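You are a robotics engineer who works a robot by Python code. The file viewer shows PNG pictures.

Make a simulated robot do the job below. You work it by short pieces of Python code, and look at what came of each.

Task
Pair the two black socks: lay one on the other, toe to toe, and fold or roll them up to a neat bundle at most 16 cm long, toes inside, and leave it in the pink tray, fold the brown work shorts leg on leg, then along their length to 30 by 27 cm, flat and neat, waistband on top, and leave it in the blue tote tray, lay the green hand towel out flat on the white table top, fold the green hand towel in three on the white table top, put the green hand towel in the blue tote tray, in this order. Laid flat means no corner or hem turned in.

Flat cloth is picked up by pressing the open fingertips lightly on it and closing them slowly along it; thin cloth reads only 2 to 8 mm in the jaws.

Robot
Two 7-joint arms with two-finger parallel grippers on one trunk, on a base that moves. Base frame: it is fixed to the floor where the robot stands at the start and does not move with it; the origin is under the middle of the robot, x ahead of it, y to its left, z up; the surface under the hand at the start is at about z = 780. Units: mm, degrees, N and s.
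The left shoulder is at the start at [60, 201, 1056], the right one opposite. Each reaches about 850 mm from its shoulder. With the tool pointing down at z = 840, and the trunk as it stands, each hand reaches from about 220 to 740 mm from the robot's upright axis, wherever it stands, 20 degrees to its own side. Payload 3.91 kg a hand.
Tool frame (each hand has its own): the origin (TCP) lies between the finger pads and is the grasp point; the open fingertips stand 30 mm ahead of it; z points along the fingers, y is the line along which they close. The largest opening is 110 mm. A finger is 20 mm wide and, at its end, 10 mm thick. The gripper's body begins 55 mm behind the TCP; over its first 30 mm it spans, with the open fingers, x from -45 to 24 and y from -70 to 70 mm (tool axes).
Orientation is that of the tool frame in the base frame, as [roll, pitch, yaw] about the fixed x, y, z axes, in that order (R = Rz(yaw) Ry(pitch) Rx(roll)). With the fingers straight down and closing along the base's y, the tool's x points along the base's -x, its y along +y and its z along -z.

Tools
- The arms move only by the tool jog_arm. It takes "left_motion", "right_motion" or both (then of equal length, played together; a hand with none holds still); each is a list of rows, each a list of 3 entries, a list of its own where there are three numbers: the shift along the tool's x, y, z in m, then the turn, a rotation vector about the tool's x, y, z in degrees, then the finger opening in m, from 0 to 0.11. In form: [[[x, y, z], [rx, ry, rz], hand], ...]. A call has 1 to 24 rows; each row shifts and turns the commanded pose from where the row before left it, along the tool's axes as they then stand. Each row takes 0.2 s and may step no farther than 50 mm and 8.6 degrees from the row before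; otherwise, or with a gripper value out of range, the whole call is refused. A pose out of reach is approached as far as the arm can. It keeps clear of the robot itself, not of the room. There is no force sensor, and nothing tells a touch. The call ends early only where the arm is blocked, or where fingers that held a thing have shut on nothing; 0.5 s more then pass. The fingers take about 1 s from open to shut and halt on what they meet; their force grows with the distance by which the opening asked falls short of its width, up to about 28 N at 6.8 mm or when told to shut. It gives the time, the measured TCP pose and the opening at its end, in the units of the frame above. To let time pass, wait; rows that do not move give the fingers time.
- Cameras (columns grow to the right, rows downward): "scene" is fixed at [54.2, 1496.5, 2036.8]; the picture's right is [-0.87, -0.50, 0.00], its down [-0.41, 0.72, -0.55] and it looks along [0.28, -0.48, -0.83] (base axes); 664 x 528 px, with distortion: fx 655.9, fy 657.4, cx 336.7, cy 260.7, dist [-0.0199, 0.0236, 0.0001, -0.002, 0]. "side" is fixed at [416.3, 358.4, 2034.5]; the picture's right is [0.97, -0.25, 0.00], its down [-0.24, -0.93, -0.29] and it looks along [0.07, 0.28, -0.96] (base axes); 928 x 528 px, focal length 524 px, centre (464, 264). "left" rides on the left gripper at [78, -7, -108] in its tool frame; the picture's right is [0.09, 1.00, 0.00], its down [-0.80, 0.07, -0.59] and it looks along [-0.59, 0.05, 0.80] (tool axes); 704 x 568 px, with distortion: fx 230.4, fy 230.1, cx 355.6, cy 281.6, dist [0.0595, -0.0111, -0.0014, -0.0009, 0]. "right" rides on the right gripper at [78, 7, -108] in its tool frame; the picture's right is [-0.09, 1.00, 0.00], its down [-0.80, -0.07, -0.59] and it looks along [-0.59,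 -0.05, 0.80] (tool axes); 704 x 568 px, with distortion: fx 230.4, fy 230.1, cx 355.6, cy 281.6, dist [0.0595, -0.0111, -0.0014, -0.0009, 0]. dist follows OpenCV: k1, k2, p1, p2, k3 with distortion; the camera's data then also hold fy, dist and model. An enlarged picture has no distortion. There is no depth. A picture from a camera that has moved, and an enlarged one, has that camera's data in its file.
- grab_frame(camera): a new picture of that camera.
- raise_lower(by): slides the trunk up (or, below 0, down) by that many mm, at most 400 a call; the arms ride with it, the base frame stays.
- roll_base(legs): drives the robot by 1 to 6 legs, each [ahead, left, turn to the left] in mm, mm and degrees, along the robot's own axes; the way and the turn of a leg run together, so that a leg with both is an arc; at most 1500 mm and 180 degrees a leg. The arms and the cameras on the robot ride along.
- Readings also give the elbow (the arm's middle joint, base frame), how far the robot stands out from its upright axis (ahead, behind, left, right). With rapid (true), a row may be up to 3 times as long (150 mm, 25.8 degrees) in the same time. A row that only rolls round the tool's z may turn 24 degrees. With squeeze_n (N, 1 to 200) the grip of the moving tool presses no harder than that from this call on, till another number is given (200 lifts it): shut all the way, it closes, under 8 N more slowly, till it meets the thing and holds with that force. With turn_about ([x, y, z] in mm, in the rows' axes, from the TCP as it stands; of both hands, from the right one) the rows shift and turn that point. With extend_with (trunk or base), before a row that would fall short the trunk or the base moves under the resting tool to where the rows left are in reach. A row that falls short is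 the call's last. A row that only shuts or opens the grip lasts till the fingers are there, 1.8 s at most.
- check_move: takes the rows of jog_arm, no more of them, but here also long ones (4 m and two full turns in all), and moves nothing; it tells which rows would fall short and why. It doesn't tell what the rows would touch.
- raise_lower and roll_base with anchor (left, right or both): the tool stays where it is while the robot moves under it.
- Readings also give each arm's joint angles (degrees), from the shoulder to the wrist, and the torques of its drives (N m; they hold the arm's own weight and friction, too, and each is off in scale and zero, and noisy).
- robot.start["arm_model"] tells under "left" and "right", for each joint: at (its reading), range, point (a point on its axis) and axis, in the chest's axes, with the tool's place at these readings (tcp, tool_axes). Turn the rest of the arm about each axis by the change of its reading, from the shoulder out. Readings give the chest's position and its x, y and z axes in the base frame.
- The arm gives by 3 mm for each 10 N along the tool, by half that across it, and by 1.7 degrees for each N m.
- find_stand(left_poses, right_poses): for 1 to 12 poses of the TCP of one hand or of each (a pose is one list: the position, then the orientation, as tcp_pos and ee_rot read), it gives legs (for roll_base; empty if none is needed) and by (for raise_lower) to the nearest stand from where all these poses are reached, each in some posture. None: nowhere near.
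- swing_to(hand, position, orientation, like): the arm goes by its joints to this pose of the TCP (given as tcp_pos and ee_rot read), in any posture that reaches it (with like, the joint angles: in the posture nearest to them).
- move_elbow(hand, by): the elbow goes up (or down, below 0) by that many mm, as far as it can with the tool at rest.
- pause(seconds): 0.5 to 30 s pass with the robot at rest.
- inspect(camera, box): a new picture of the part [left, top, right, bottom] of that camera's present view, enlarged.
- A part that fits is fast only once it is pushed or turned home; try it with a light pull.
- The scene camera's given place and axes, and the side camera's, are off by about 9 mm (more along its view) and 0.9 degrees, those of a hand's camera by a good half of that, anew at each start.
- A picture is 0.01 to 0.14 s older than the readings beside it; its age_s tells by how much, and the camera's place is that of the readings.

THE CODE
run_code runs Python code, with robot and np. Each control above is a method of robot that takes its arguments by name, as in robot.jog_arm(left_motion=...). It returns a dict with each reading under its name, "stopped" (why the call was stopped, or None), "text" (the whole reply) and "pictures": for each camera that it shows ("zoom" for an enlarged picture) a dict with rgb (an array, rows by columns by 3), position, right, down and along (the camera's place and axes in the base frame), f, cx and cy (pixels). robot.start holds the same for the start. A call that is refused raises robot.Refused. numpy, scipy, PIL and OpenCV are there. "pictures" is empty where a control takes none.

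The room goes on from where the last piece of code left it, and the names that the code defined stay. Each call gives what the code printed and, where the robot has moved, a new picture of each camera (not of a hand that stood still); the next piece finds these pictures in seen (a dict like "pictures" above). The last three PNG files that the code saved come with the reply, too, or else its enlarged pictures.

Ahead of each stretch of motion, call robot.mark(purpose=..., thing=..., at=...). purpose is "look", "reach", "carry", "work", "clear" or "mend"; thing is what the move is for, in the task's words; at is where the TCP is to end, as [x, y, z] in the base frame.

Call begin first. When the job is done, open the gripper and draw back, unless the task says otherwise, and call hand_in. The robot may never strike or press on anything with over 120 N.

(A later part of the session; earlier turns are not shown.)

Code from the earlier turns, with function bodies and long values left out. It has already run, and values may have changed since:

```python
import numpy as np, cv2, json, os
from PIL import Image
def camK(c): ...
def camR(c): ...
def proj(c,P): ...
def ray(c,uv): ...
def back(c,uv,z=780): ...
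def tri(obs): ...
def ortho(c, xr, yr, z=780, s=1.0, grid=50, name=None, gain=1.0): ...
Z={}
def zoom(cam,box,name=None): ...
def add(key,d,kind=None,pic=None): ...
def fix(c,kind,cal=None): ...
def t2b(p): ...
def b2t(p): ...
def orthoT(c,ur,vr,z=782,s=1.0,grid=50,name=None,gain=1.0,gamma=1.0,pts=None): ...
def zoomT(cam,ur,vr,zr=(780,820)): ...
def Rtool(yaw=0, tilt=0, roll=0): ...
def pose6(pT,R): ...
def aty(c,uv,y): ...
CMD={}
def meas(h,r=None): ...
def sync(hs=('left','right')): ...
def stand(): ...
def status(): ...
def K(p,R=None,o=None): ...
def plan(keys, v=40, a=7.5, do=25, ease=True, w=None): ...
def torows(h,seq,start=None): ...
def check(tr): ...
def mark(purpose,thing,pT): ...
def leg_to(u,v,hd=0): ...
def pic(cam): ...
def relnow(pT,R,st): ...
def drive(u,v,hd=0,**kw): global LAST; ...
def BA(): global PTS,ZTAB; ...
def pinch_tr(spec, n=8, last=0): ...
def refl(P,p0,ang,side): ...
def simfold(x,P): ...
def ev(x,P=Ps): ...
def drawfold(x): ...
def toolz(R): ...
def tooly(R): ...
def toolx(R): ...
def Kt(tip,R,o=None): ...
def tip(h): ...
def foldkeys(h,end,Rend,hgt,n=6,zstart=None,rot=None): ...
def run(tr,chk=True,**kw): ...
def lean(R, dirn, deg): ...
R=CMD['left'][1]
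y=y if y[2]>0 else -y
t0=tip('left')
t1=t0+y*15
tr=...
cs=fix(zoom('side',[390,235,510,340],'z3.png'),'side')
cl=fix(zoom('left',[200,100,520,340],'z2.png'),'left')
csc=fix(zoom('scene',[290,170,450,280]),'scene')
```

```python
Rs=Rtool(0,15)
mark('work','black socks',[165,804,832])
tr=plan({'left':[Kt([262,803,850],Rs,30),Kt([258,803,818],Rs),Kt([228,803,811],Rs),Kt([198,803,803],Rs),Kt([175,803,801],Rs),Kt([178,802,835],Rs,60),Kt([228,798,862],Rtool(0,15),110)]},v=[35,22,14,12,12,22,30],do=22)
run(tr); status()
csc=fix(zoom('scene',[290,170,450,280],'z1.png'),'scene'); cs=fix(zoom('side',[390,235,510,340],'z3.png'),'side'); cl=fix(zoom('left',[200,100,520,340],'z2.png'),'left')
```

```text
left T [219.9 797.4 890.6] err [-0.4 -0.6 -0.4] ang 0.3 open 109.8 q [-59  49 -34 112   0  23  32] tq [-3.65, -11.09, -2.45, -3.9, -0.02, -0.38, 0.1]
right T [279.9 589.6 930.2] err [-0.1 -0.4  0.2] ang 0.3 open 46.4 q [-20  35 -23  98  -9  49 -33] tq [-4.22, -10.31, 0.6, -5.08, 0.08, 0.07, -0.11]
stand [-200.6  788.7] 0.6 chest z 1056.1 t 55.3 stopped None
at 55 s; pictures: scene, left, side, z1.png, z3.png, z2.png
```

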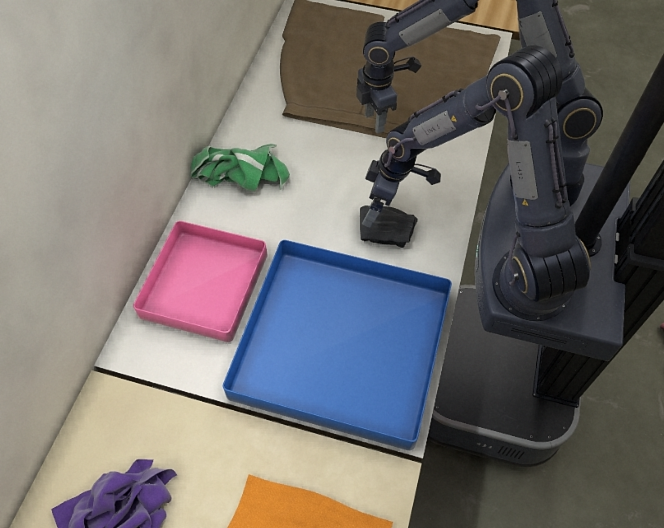

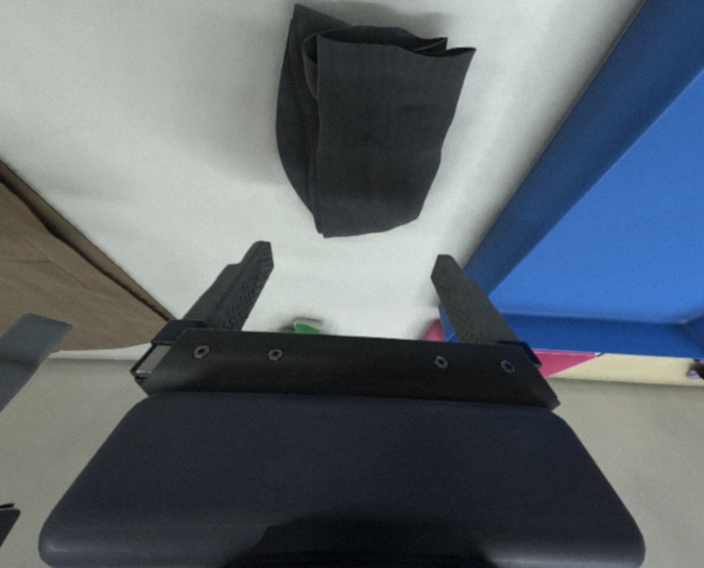

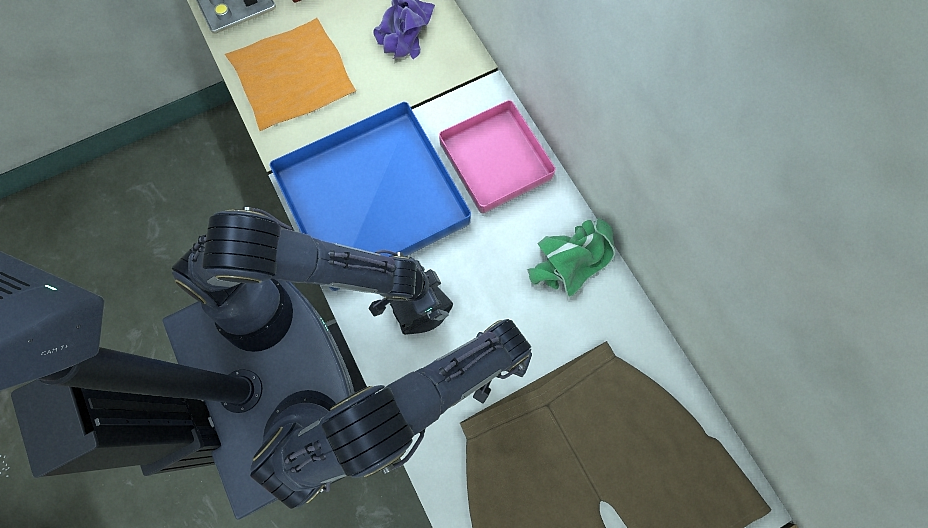

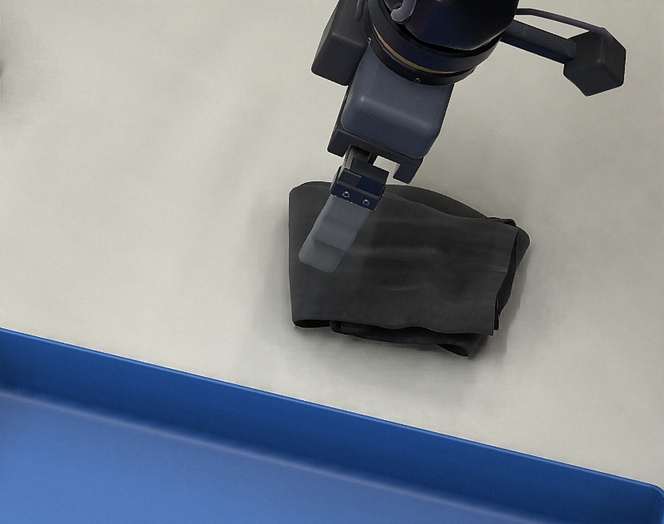

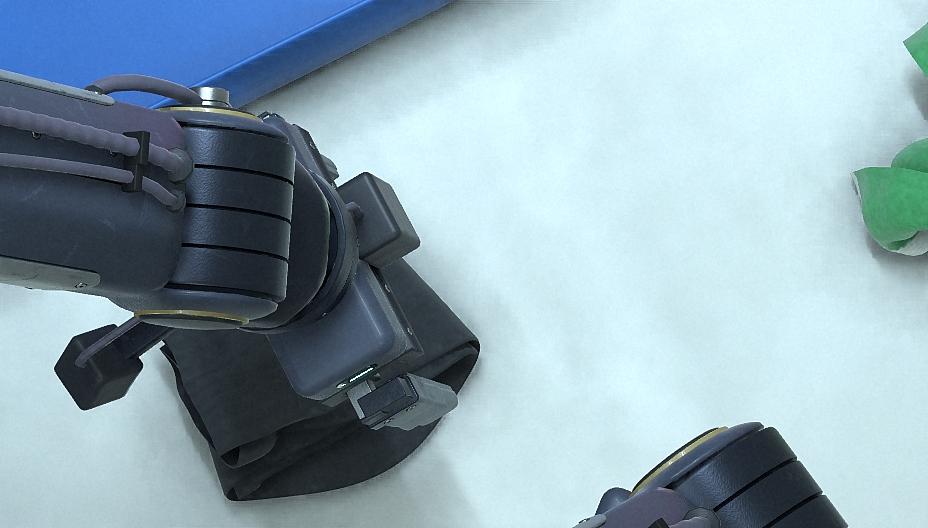

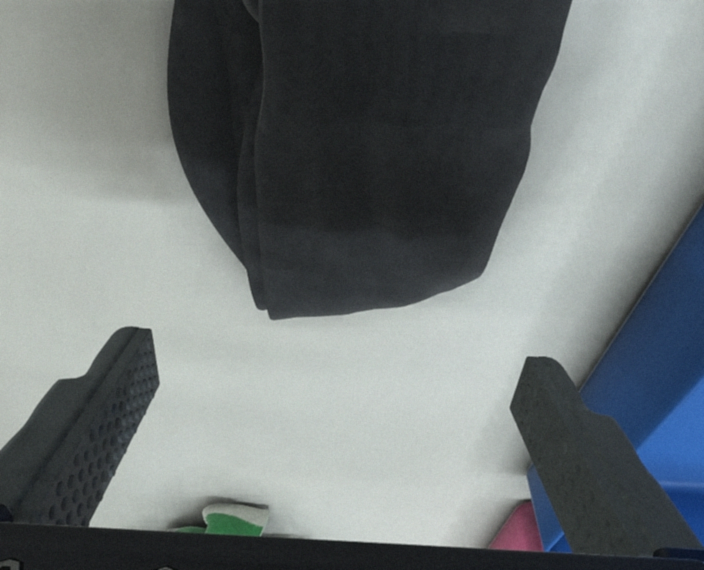

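```python
cl=pic('left')
a=orthoT(cl,(80,300),(700,900),s=3,z=795,grid=20,gamma=0.6); b=orthoT(csc,(80,300),(700,900),s=3,z=795,grid=20,gamma=0.6)
Image.fromarray(np.hstack([a,b])).save('o1.png')
s5=fix(Z['s5'],'side'); c5=fix(Z['sc5'],'scene')
for n,(u1,u2) in dict(bNL=((157,226),(569,436)),bFL=((456,93),(233,346)),bFR=((597,339),(335,88)),bNR=((287,496),(630,157)),pNL=((529,160),(242,249)),pFL=((685,89),(77,205)),pFR=((783,244),(151,56)),pNR=((621,321),(307,91))).items():
    X,e=tri([(s5,u1),(c5,u2)]); print(n,b2t(X).round(0),np.round(e,1))
```

```text
bNL [  19. 1297.  840.] [1. 1.]
bFL [ 402. 1299.  834.] [1.1 1.1]
bFR [402. 937. 837.] [0.1 0.1]
bNR [ 21. 933. 836.] [1.7 1.7]
pNL [ 439. 1180.  827.] [1.9 1.9]
pFL [ 651. 1179.  826.] [1.1 1.1]
pFR [654. 947. 822.] [1.6 1.6]
pNR [437. 947. 830.] [0.2 0.2]
at 55 s; pictures: o1.png
```

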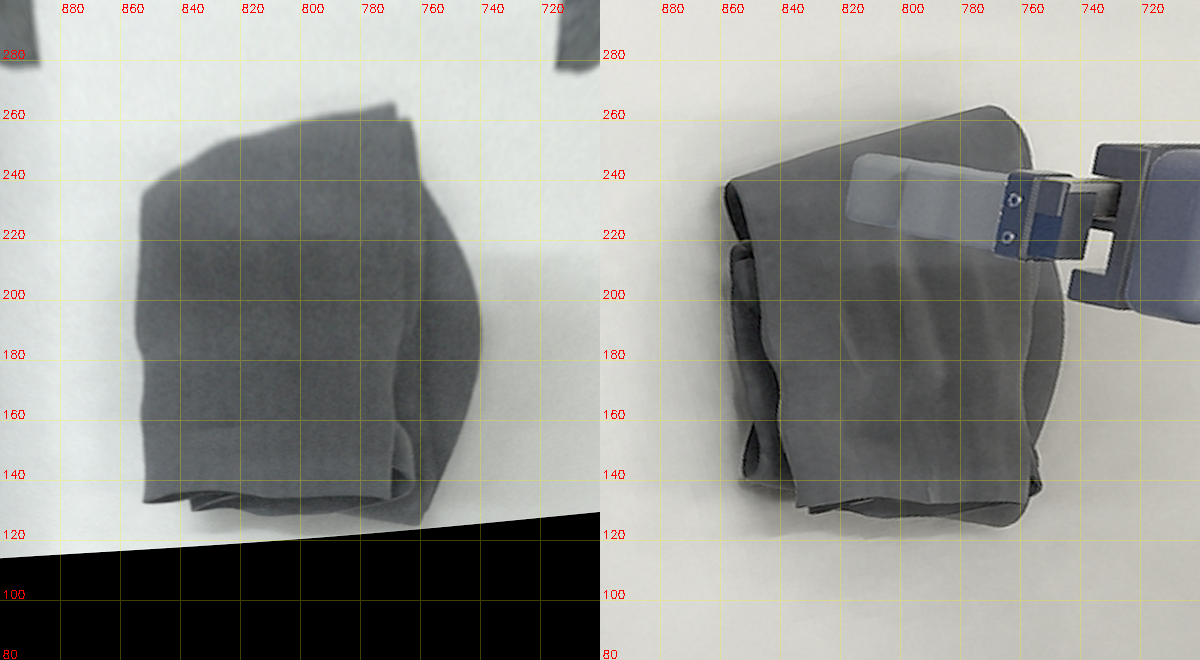

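```python
Rb=Rtool(0,20)
mark('reach','black socks bundle',[182,803,813])
tr=plan({'left':[Kt([194,804,830],Rb,110),Kt([192,804,795],Rb),Kt([192,804,784.5],Rb)]},v=[30,20,10])
run(tr); status()
run(pinch_tr({'left':[0,0,0]},n=9),squeeze_n=6); status()
csc=fix(zoom('scene',[310,170,470,280],'z1.png'),'scene'); cl=fix(zoom('left',[200,100,520,340],'z2.png'),'left')
```

```text
left T [181.7 803.2 814.3] err [-0.1 -0.8  1.6] ang 0.1 open 109.6 q [-61  61 -32 122   3   0  37] tq [-2.5, -10.66, -2.1, -1.63, -0.12, -0.12, -0.05]
right T [279.8 589.4 930.4] err [-0.2 -0.6  0.4] ang 0.3 open 46.4 q [-20  35 -23  98  -9  49 -33] tq [-4.05, -9.95, 0.35, -4.76, 0.16, -0.01, -0.04]
stand [-200.6  788.7] 0.6 chest z 1056.3 t 56.6 stopped None
left T [181.7 802.2 814.4] err [-0.  -1.8  1.7] ang 0.1 open 23.1 q [-61  61 -32 122   3   0  37] tq [-2.3, -10.04, -2.41, -0.85, -0.04, 0.2, 0.05]
right T [279.9 589.4 930.2] err [-0.1 -0.6  0.2] ang 0.3 open 46.4 q [-20  35 -23  98  -9  49 -33] tq [-4.13, -10.45, 0.44, -5.13, 0.09, 0.11, -0.03]
stand [-200.6  788.7] 0.6 chest z 1056.2 t 69.8 stopped None
at 70 s; pictures: scene, left, side, z1.png, z2.png
```

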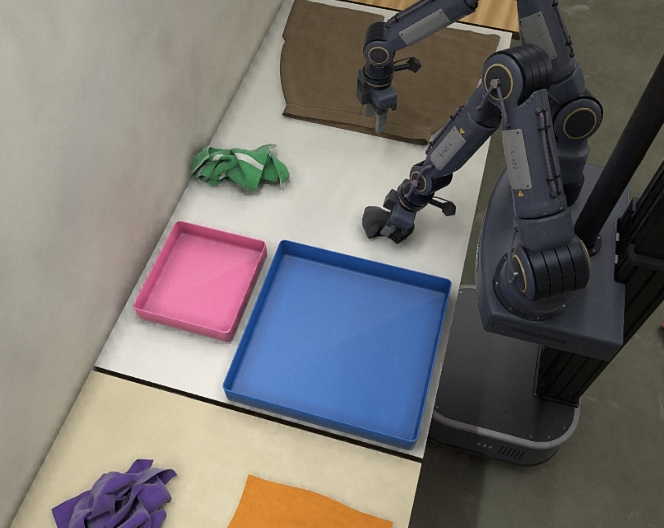

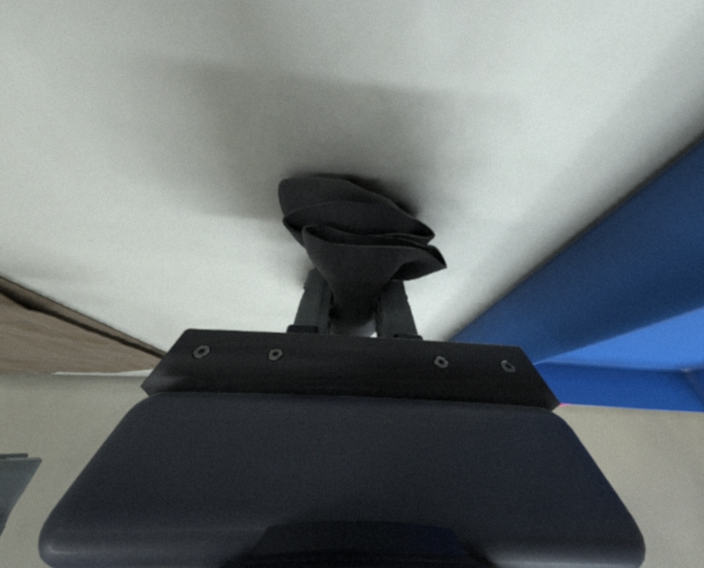

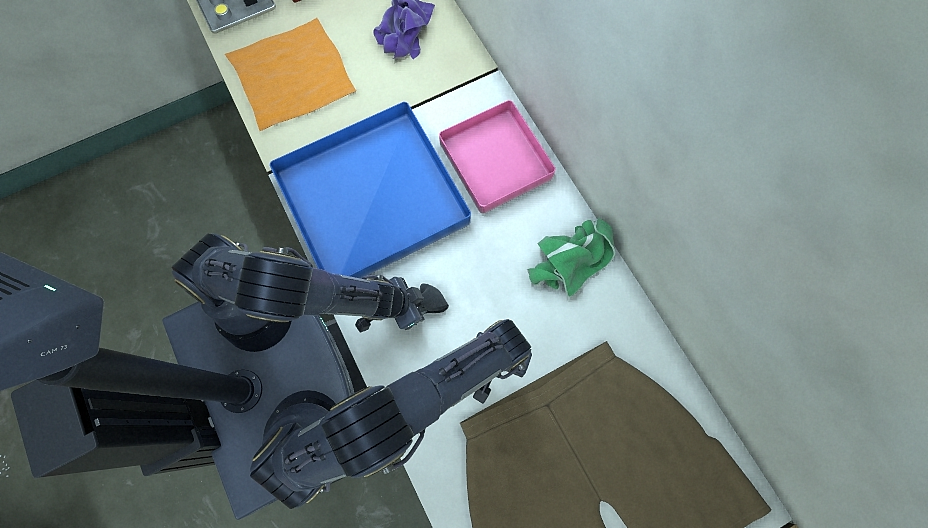

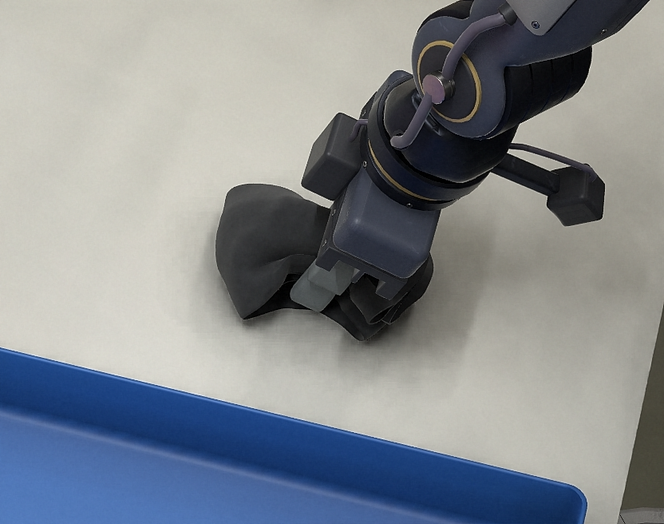

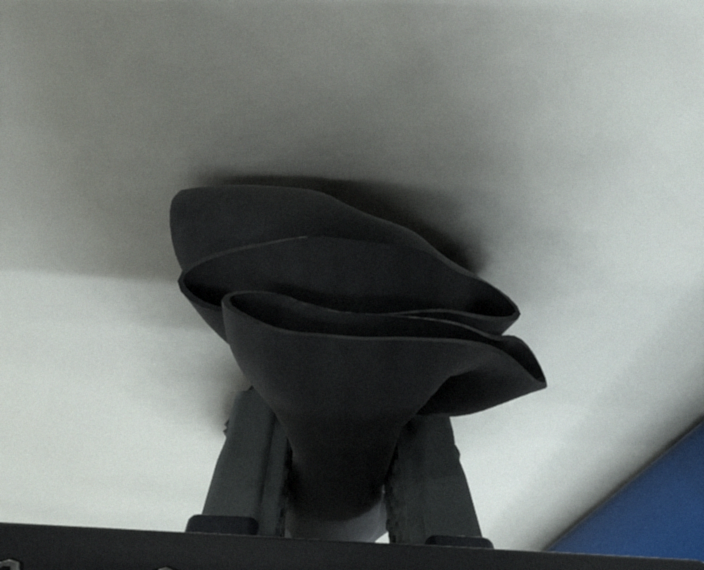

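```python
mark('carry','black socks bundle',[533,1063,817])
tr=plan({'left':[Kt([200,810,850],Rb),Kt([270,870,900],Rb),Kt([500,1035,900],Rb),Kt([543,1063,860],Rb),Kt([543,1063,805],Rb),Kt([543,1063,790],Rb)]},v=[25,35,42,30,25,12])
run(tr); status()
csc=fix(zoom('scene',[110,190,290,350],'z1.png'),'scene'); cl=fix(zoom('left',[150,60,570,340],'z2.png'),'left')
```

```text
left T [ 533.1 1063.2  819.6] err [0.4 0.2 1.4] ang 0.2 open 20.8 q [  1  73 -19  41   1  44  -8] tq [-6.35, -19.35, -0.96, -5.89, 0.07, -0.32, 0.01]
right T [279.8 590.3 930.4] err [-0.2  0.3  0.4] ang 0.3 open 46.4 q [-20  35 -23  98  -9  49 -32] tq [-3.87, -9.6, 0.35, -5.3, 0.16, 0.06, -0.06]
stand [-200.6  788.7] 0.6 chest z 1056.2 t 74.2 stopped None
at 75 s; pictures: scene, left, side, z1.png, z2.png
```

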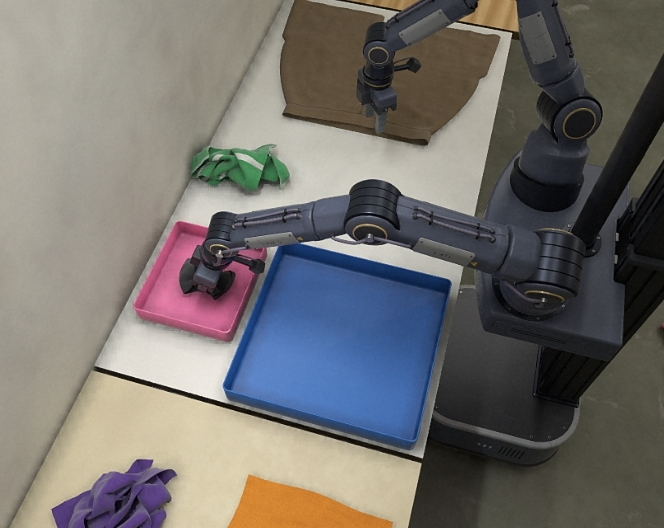

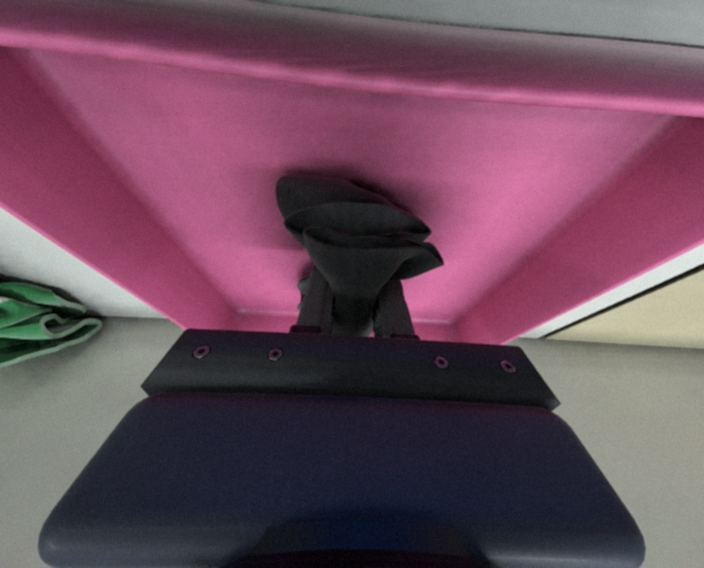

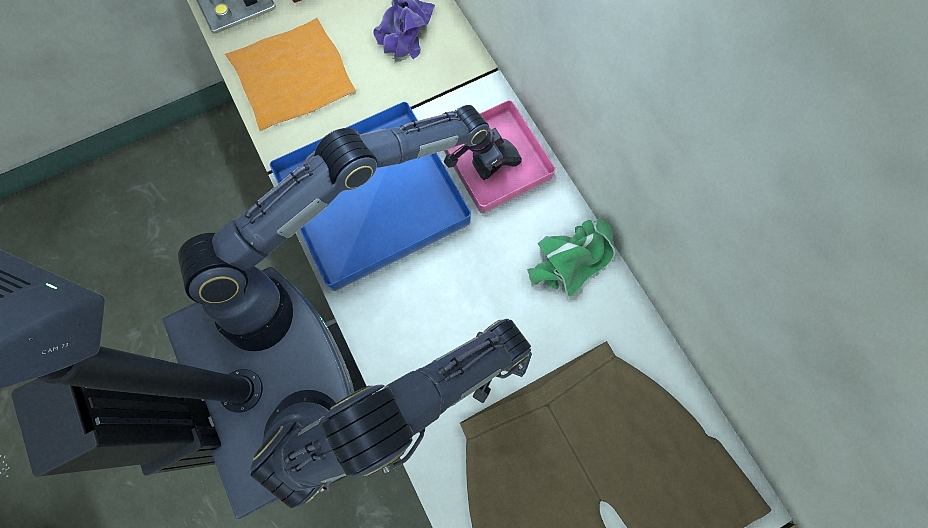

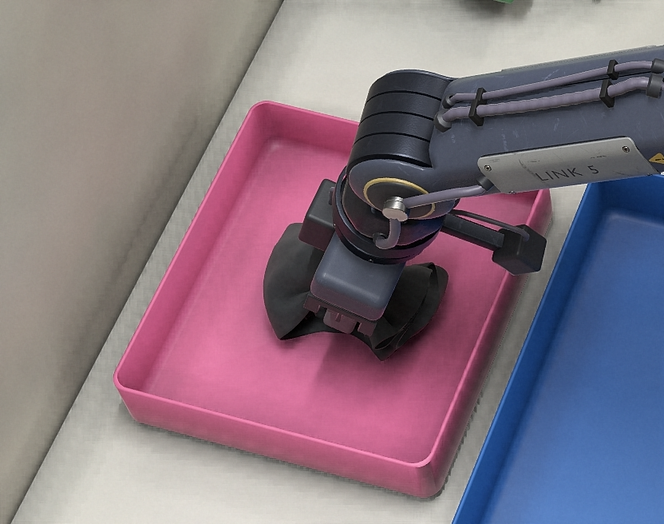

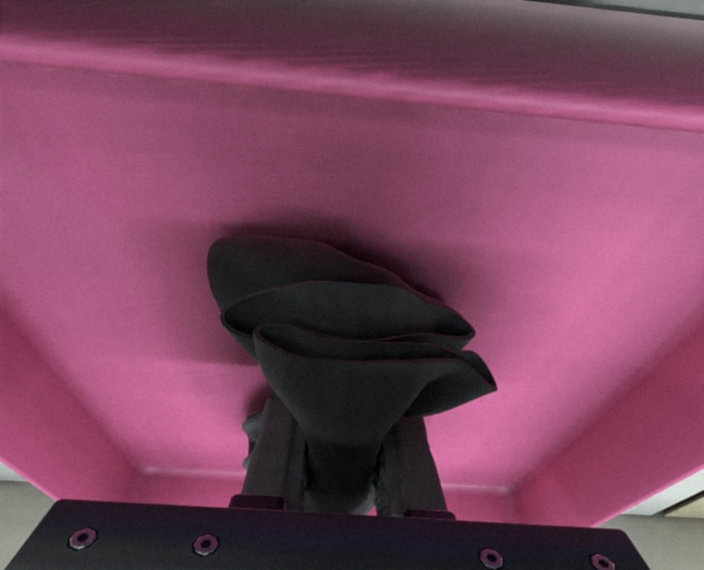

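```python
mark('clear','black socks bundle',[480,1050,910])
tr=plan({'left':[Kt([543,1063,792],Rb,105),Kt([541,1063,800],Rb,110),Kt([525,1063,850],Rb),Kt([490,1050,885],Rb)]},v=[8,5,25,35],do=22,ease=False)
run(tr,squeeze_n=200); status()
csc=fix(zoom('scene',[130,210,280,350],'z1.png'),'scene'); cl=fix(zoom('left',[200,130,520,340],'z2.png'),'left'); cs=fix(zoom('side',[435,95,560,215],'z3.png'),'side')
```

```text
left T [ 479.  1049.8  913.6] err [-0.8 -0.2  0.4] ang 0.2 open 108.6 q [ -7  54 -21  63  -1  42  -6] tq [-5.82, -17.7, -0.73, -6.98, 0.04, -0.39, 0.09]
right T [279.9 590.1 930.4] err [-0.1  0.1  0.4] ang 0.3 open 46.4 q [-20  35 -23  98  -9  49 -33] tq [-3.81, -10.16, 0.42, -5.28, 0.12, 0.16, -0.06]
stand [-200.6  788.6] 0.6 chest z 1056.1 t 78.3 stopped None
at 78 s; pictures: scene, left, side, z1.png, z2.png, z3.png
```

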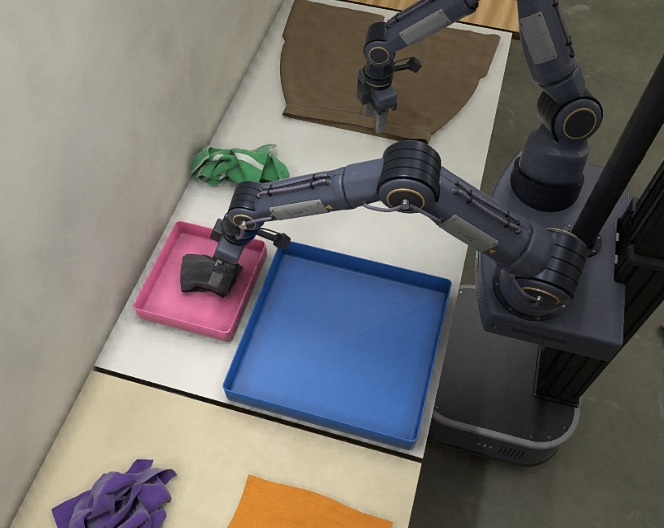

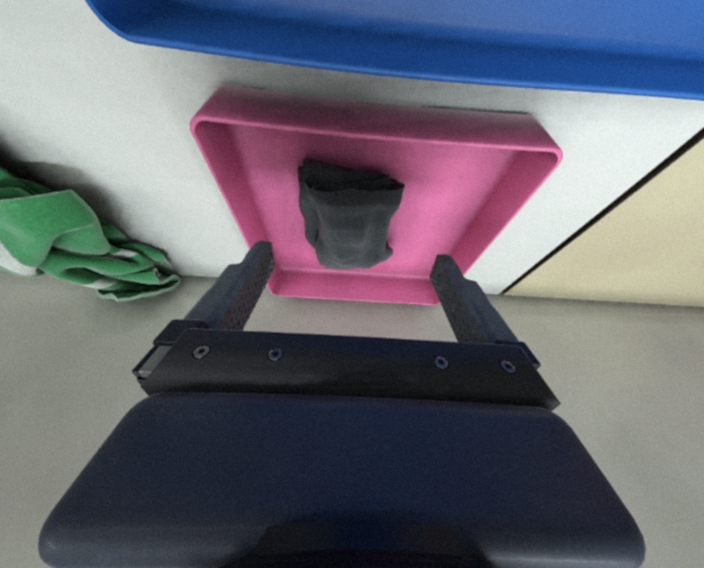

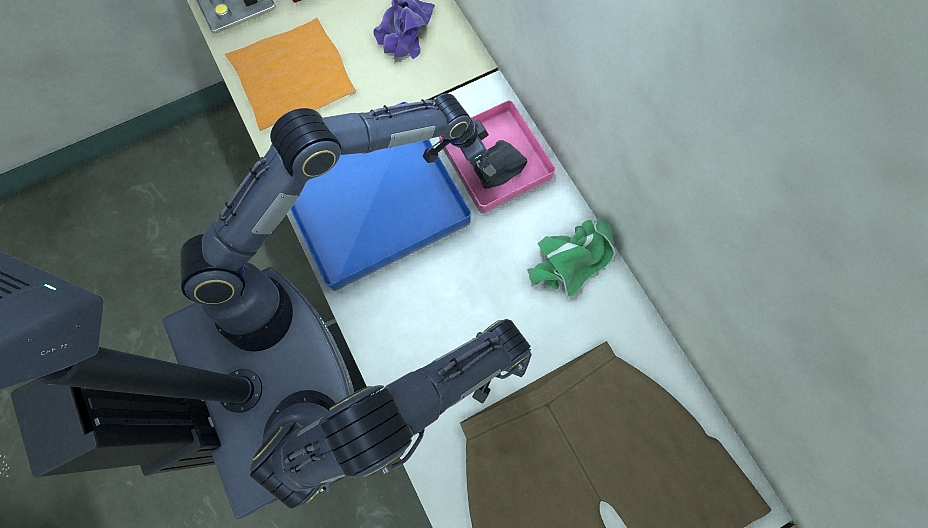

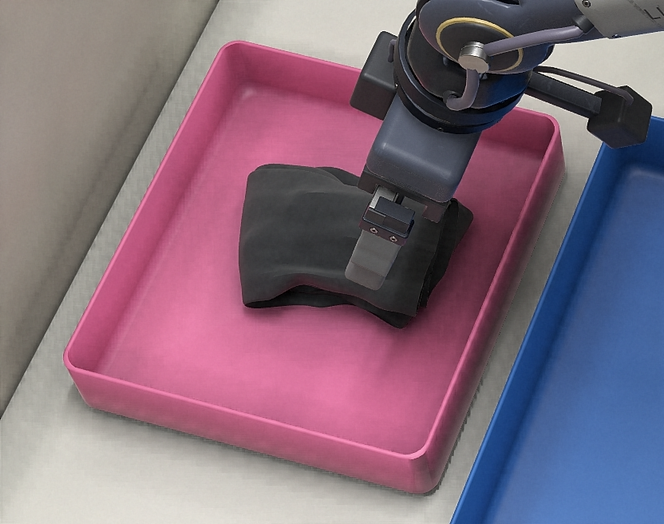

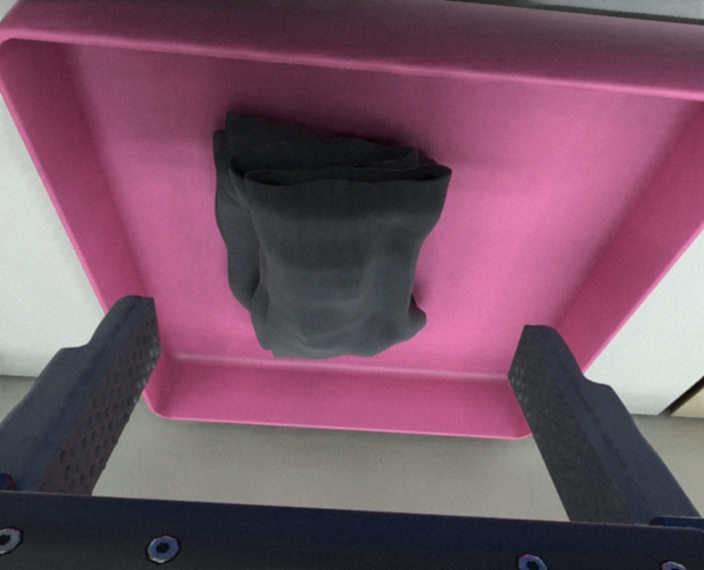

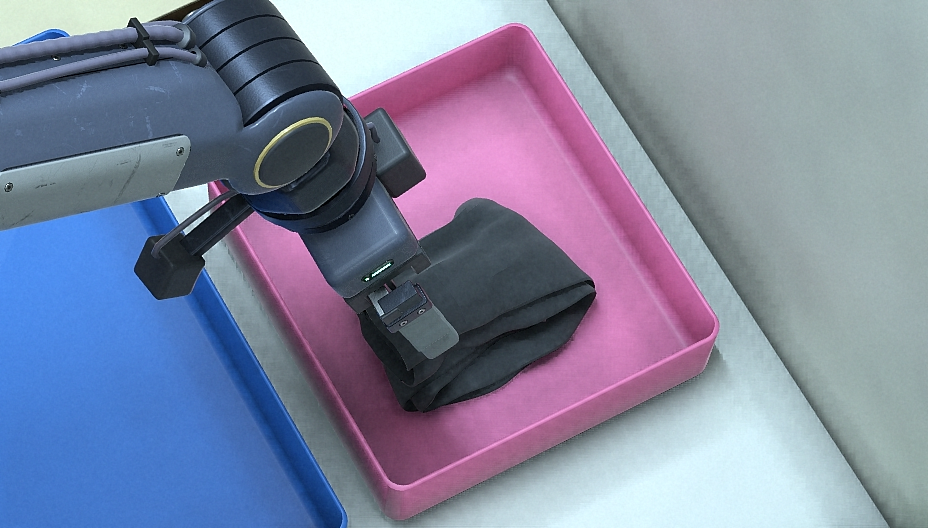

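```python
ST2=np.array([-300,270,0.])
RYL=Rtool(-90); RYR=Rtool(90)
gW=np.array([347.5,480,0]); gH=np.array([348,56,0])
pl,Rl=relnow(gW+[0,0,940],RYL,ST2); pr,Rr=relnow(gH+[0,0,940],RYR,ST2)
mark('reach','brown work shorts',gW+[0,0,940])
run(plan({'left':[K(pl,Rl,52)],'right':[K(pr,Rr,110)]},v=45,a=8.2))
drive(*ST2[:2]); status()
cl=fix(zoom('left',[150,60,570,340],'z1.png'),'left'); cr=fix(zoom('right',[150,60,570,340],'z2.png'),'right')
a=orthoT(cl,(250,450),(400,560),s=3,z=785,grid=20,gamma=0.8); b=orthoT(cr,(250,450),(0,160),s=3,z=784,grid=20,gamma=0.8)
Image.fromarray(np.hstack([a,b])).save('o1.png')
```

```text
left T [345.5 482.2 940.2] err [0. 0. 0.] ang 0.0 open 51.7 q [ -3  58  -3  49 -18  74 -83] tq [-7.0, -19.12, 0.69, -6.08, 0.08, -0.12, 0.09]
right T [344.2  59.9 940.2] err [0. 0. 0.] ang 0.0 open 110.0 q [ -6  58  -9  48 -13  74 -86] tq [-6.45, -17.3, -0.11, -5.96, 0.01, 0.05, -0.05]
stand [-301.8  277. ] -0.5 chest z 1055.5 t 85.2 stopped None
at 85 s; pictures: scene, right, left, side, z1.png, z2.png, o1.png
```

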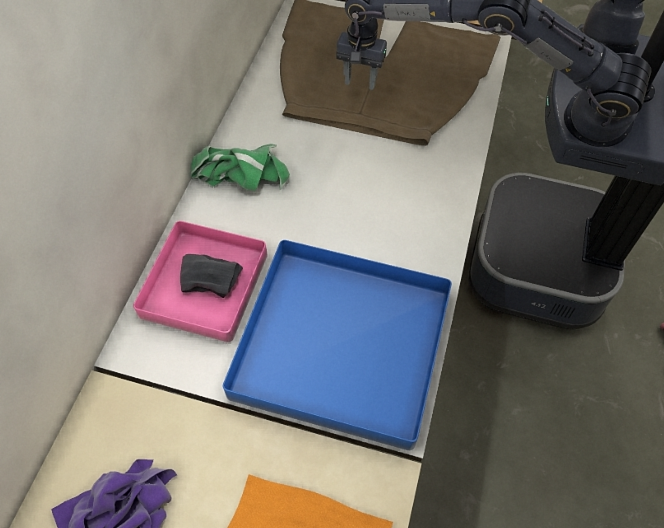

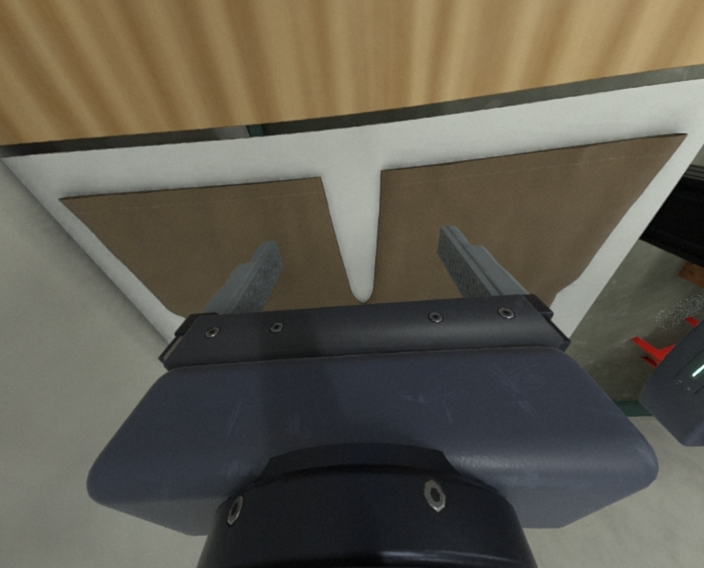

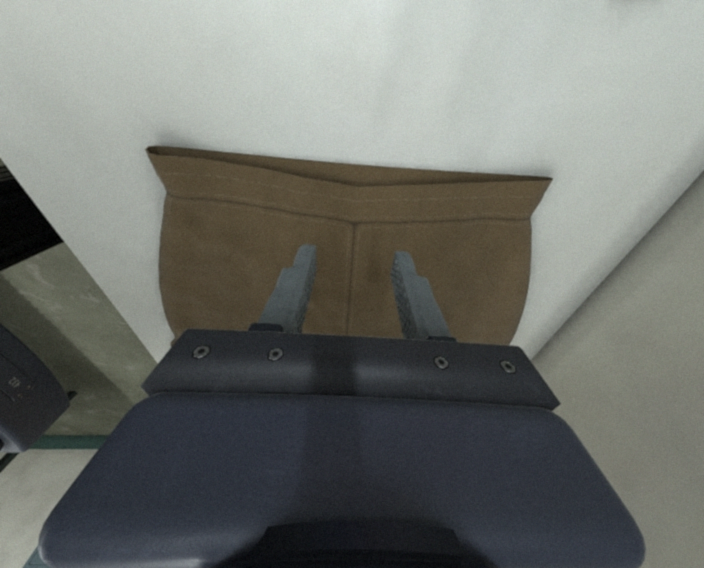

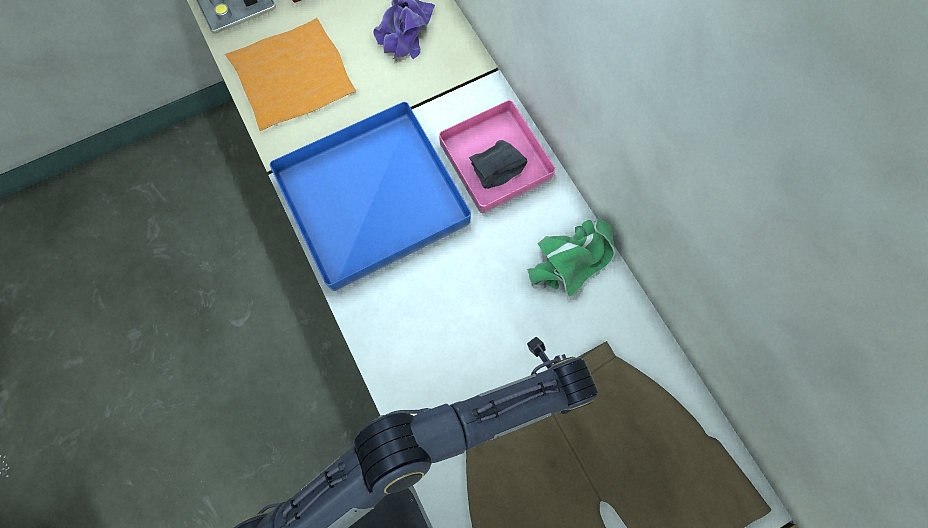

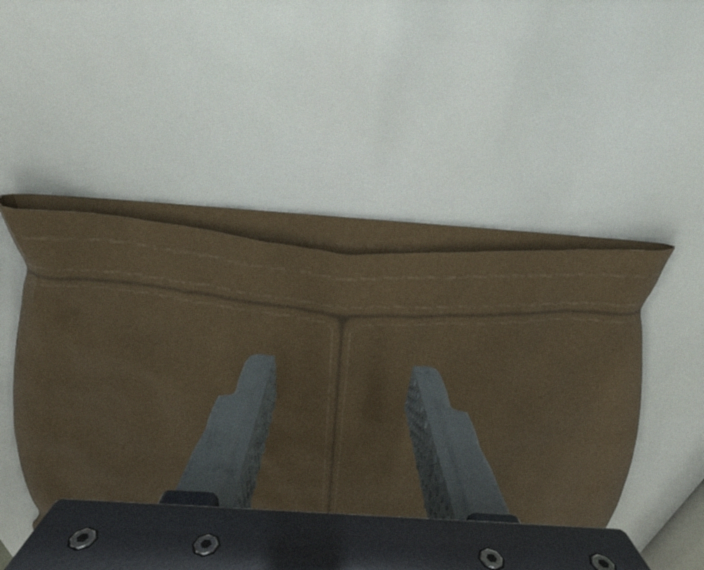

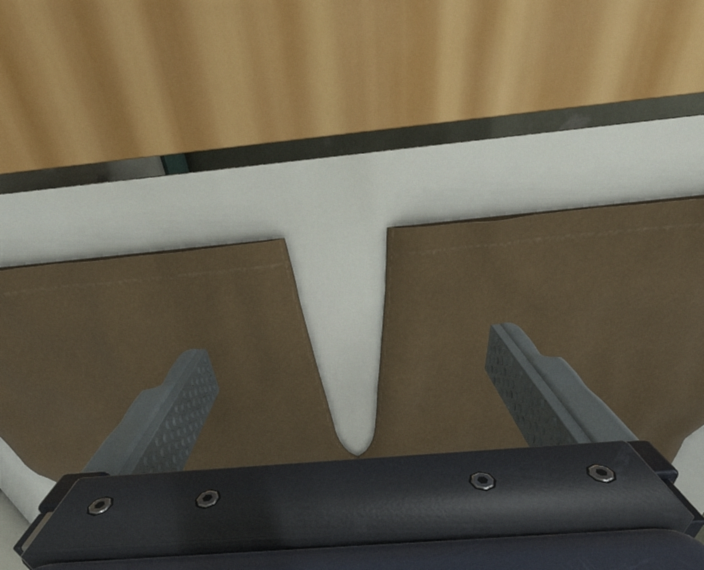

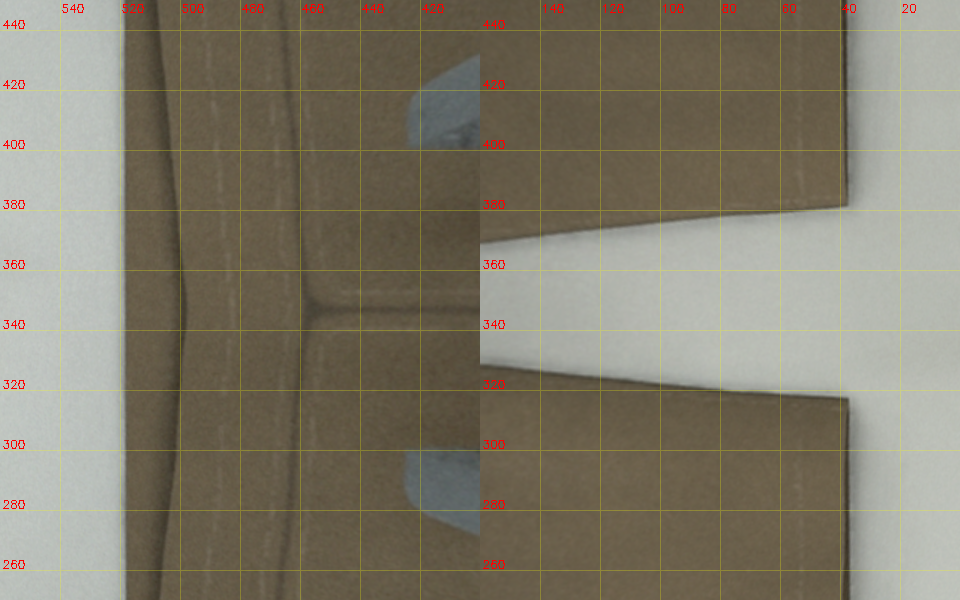

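```python
gW=np.array([346.7,481,0]); gH=np.array([349.3,55,0])
mark('reach','brown work shorts',gW+[0,0,809.5])
ks=lambda g,R:[K(g+[0,0,845],R),K(g+[0,0,820]),K(g+[0,0,809.5])]
run(plan({'left':ks(gW,RYL),'right':ks(gH,RYR)},v=[42,25,10])); status()
tr=pinch_tr({'left':[0,0,0.3],'right':[0,0,0.3]},n=9)
run({h:s[:9] for h,s in tr.items()}); status()
cl=fix(zoom('left',[200,100,520,340],'z1.png'),'left'); cr=fix(zoom('right',[200,100,520,340],'z2.png'),'right')
```

```text
left T [346.9 480.3 813.1] err [ 0.2 -0.7  3.6] ang 0.2 open 51.4 q [  1  69  -3  51 -19  61 -82] tq [-4.49, -15.73, -0.31, -4.99, -0.2, -0.18, 0.0]
right T [349.3  54.9 812.8] err [-0.  -0.1  3.3] ang 0.3 open 110.0 q [ -1  70  -8  48 -14  62 -86] tq [-4.74, -14.09, 0.06, -4.67, 0.06, -0.06, -0.12]
stand [-302.  277.] -0.5 chest z 1055.9 t 86.6 stopped None
left T [347.2 480.3 813.3] err [ 0.5 -0.7  3.5] ang 0.4 open 6.7 q [  1  69  -3  51 -20  61 -82] tq [-4.97, -15.64, -0.45, -3.91, -0.15, 0.05, 0.08]
right T [349.3  55.1 812.9] err [0.  0.1 3.1] ang 0.4 open 4.2 q [ -1  70  -8  49 -14  61 -86] tq [-5.5, -14.59, 0.28, -4.65, -0.07, -0.11, -0.07]
stand [-301.9  277. ] -0.5 chest z 1055.6 t 96.4 stopped None
at 96 s; pictures: scene, right, left, side, z1.png, z2.png
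```

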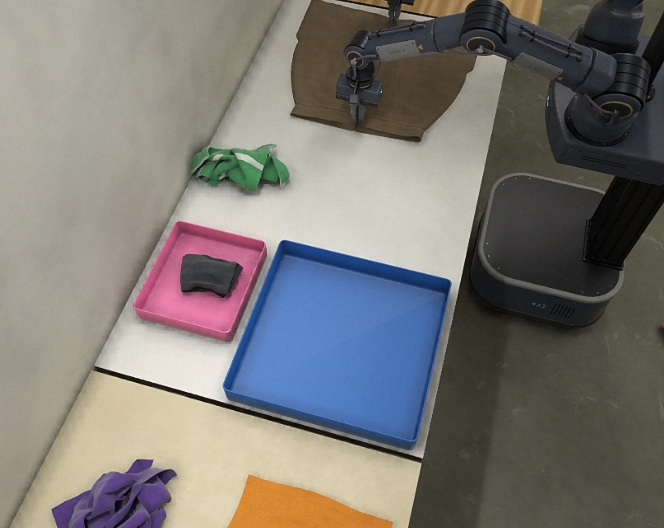

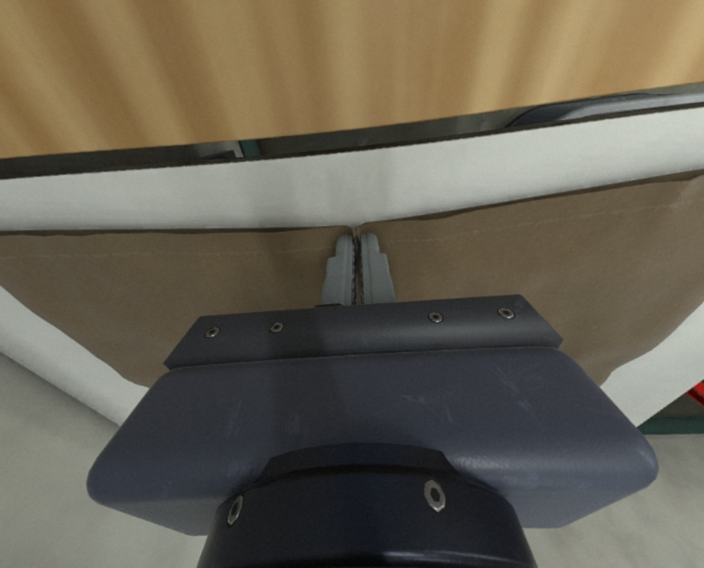

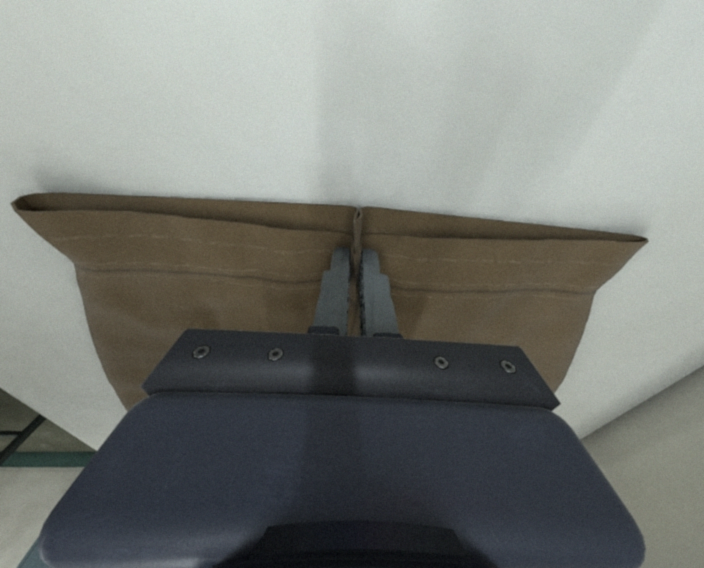

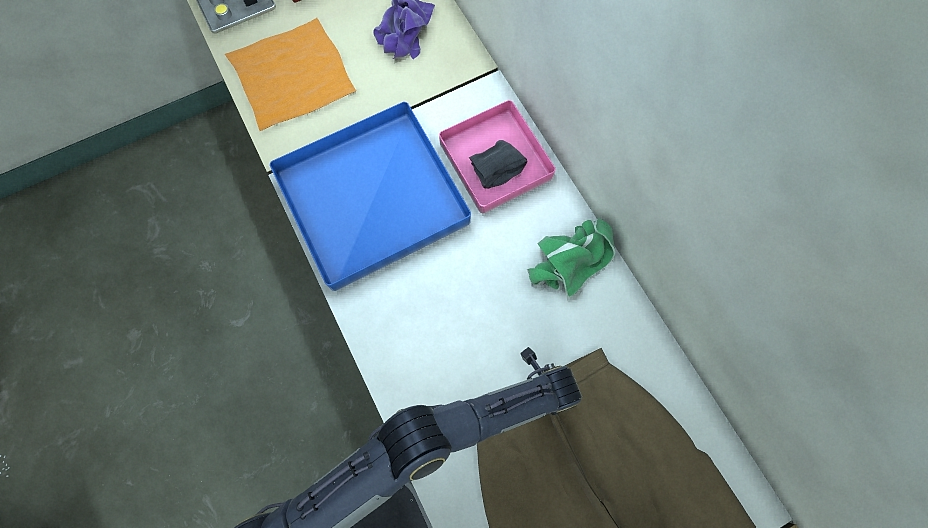

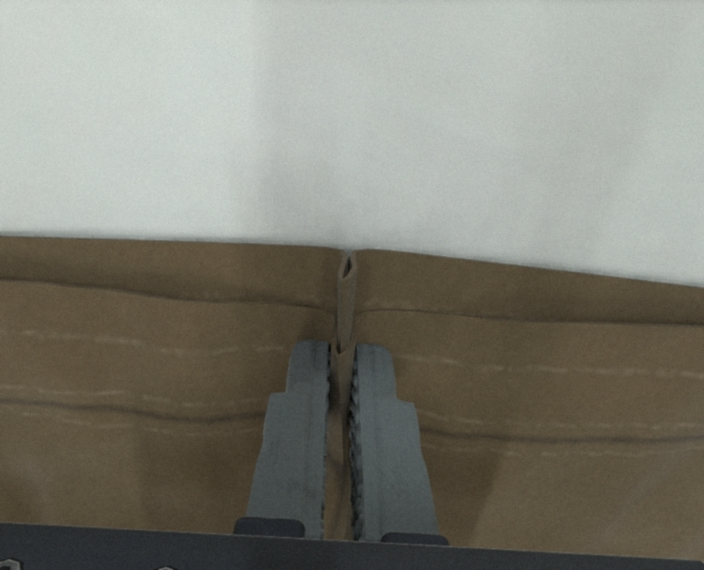

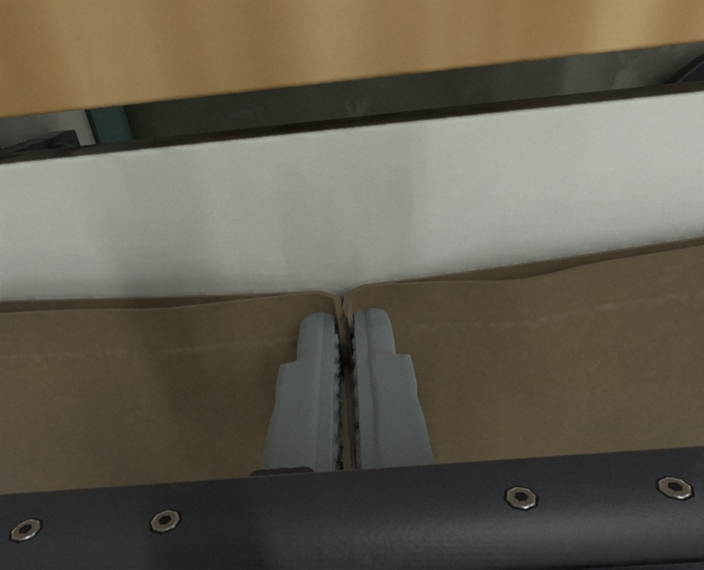

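```python
def both(seq):
    # seq: list of (u,z,tilt); the two hands keep their v
    return {'left':[Kt([u,481,z],Rtool(-90,t)) for u,z,t in seq],'right':[Kt([u,55,z],Rtool(90,t)) for u,z,t in seq]}
mark('work','brown work shorts',[425,481,1103])
run(plan(both([(349,830,0),(360,950,6),(400,1045,14),(435,1078,20)]),v=[20,32,30,25])); status()
zoom('scene',[260,0,480,180],'z1.png'); zoom('side',[460,300,760,528],'z2.png');
```

```text
left T [ 425.   479.7 1106.4] err [ 0.2 -1.3  0.2] ang 0.2 open 6.3 q [ -8  60  -1  19 -20  83 -87] tq [-6.23, -20.22, -1.08, -7.91, -0.3, -0.61, 0.02]
right T [ 424.    53.1 1105.7] err [-0.7 -1.9 -0.5] ang 0.3 open 4.0 q [ -7  61  -6  15 -15  85 -90] tq [-6.57, -17.95, -0.47, -7.4, -0.23, -0.43, -0.15]
stand [-302.  277.] -0.5 chest z 1055.5 t 100.2 stopped None
at 101 s; pictures: scene, right, left, side, z1.png, z2.png
```

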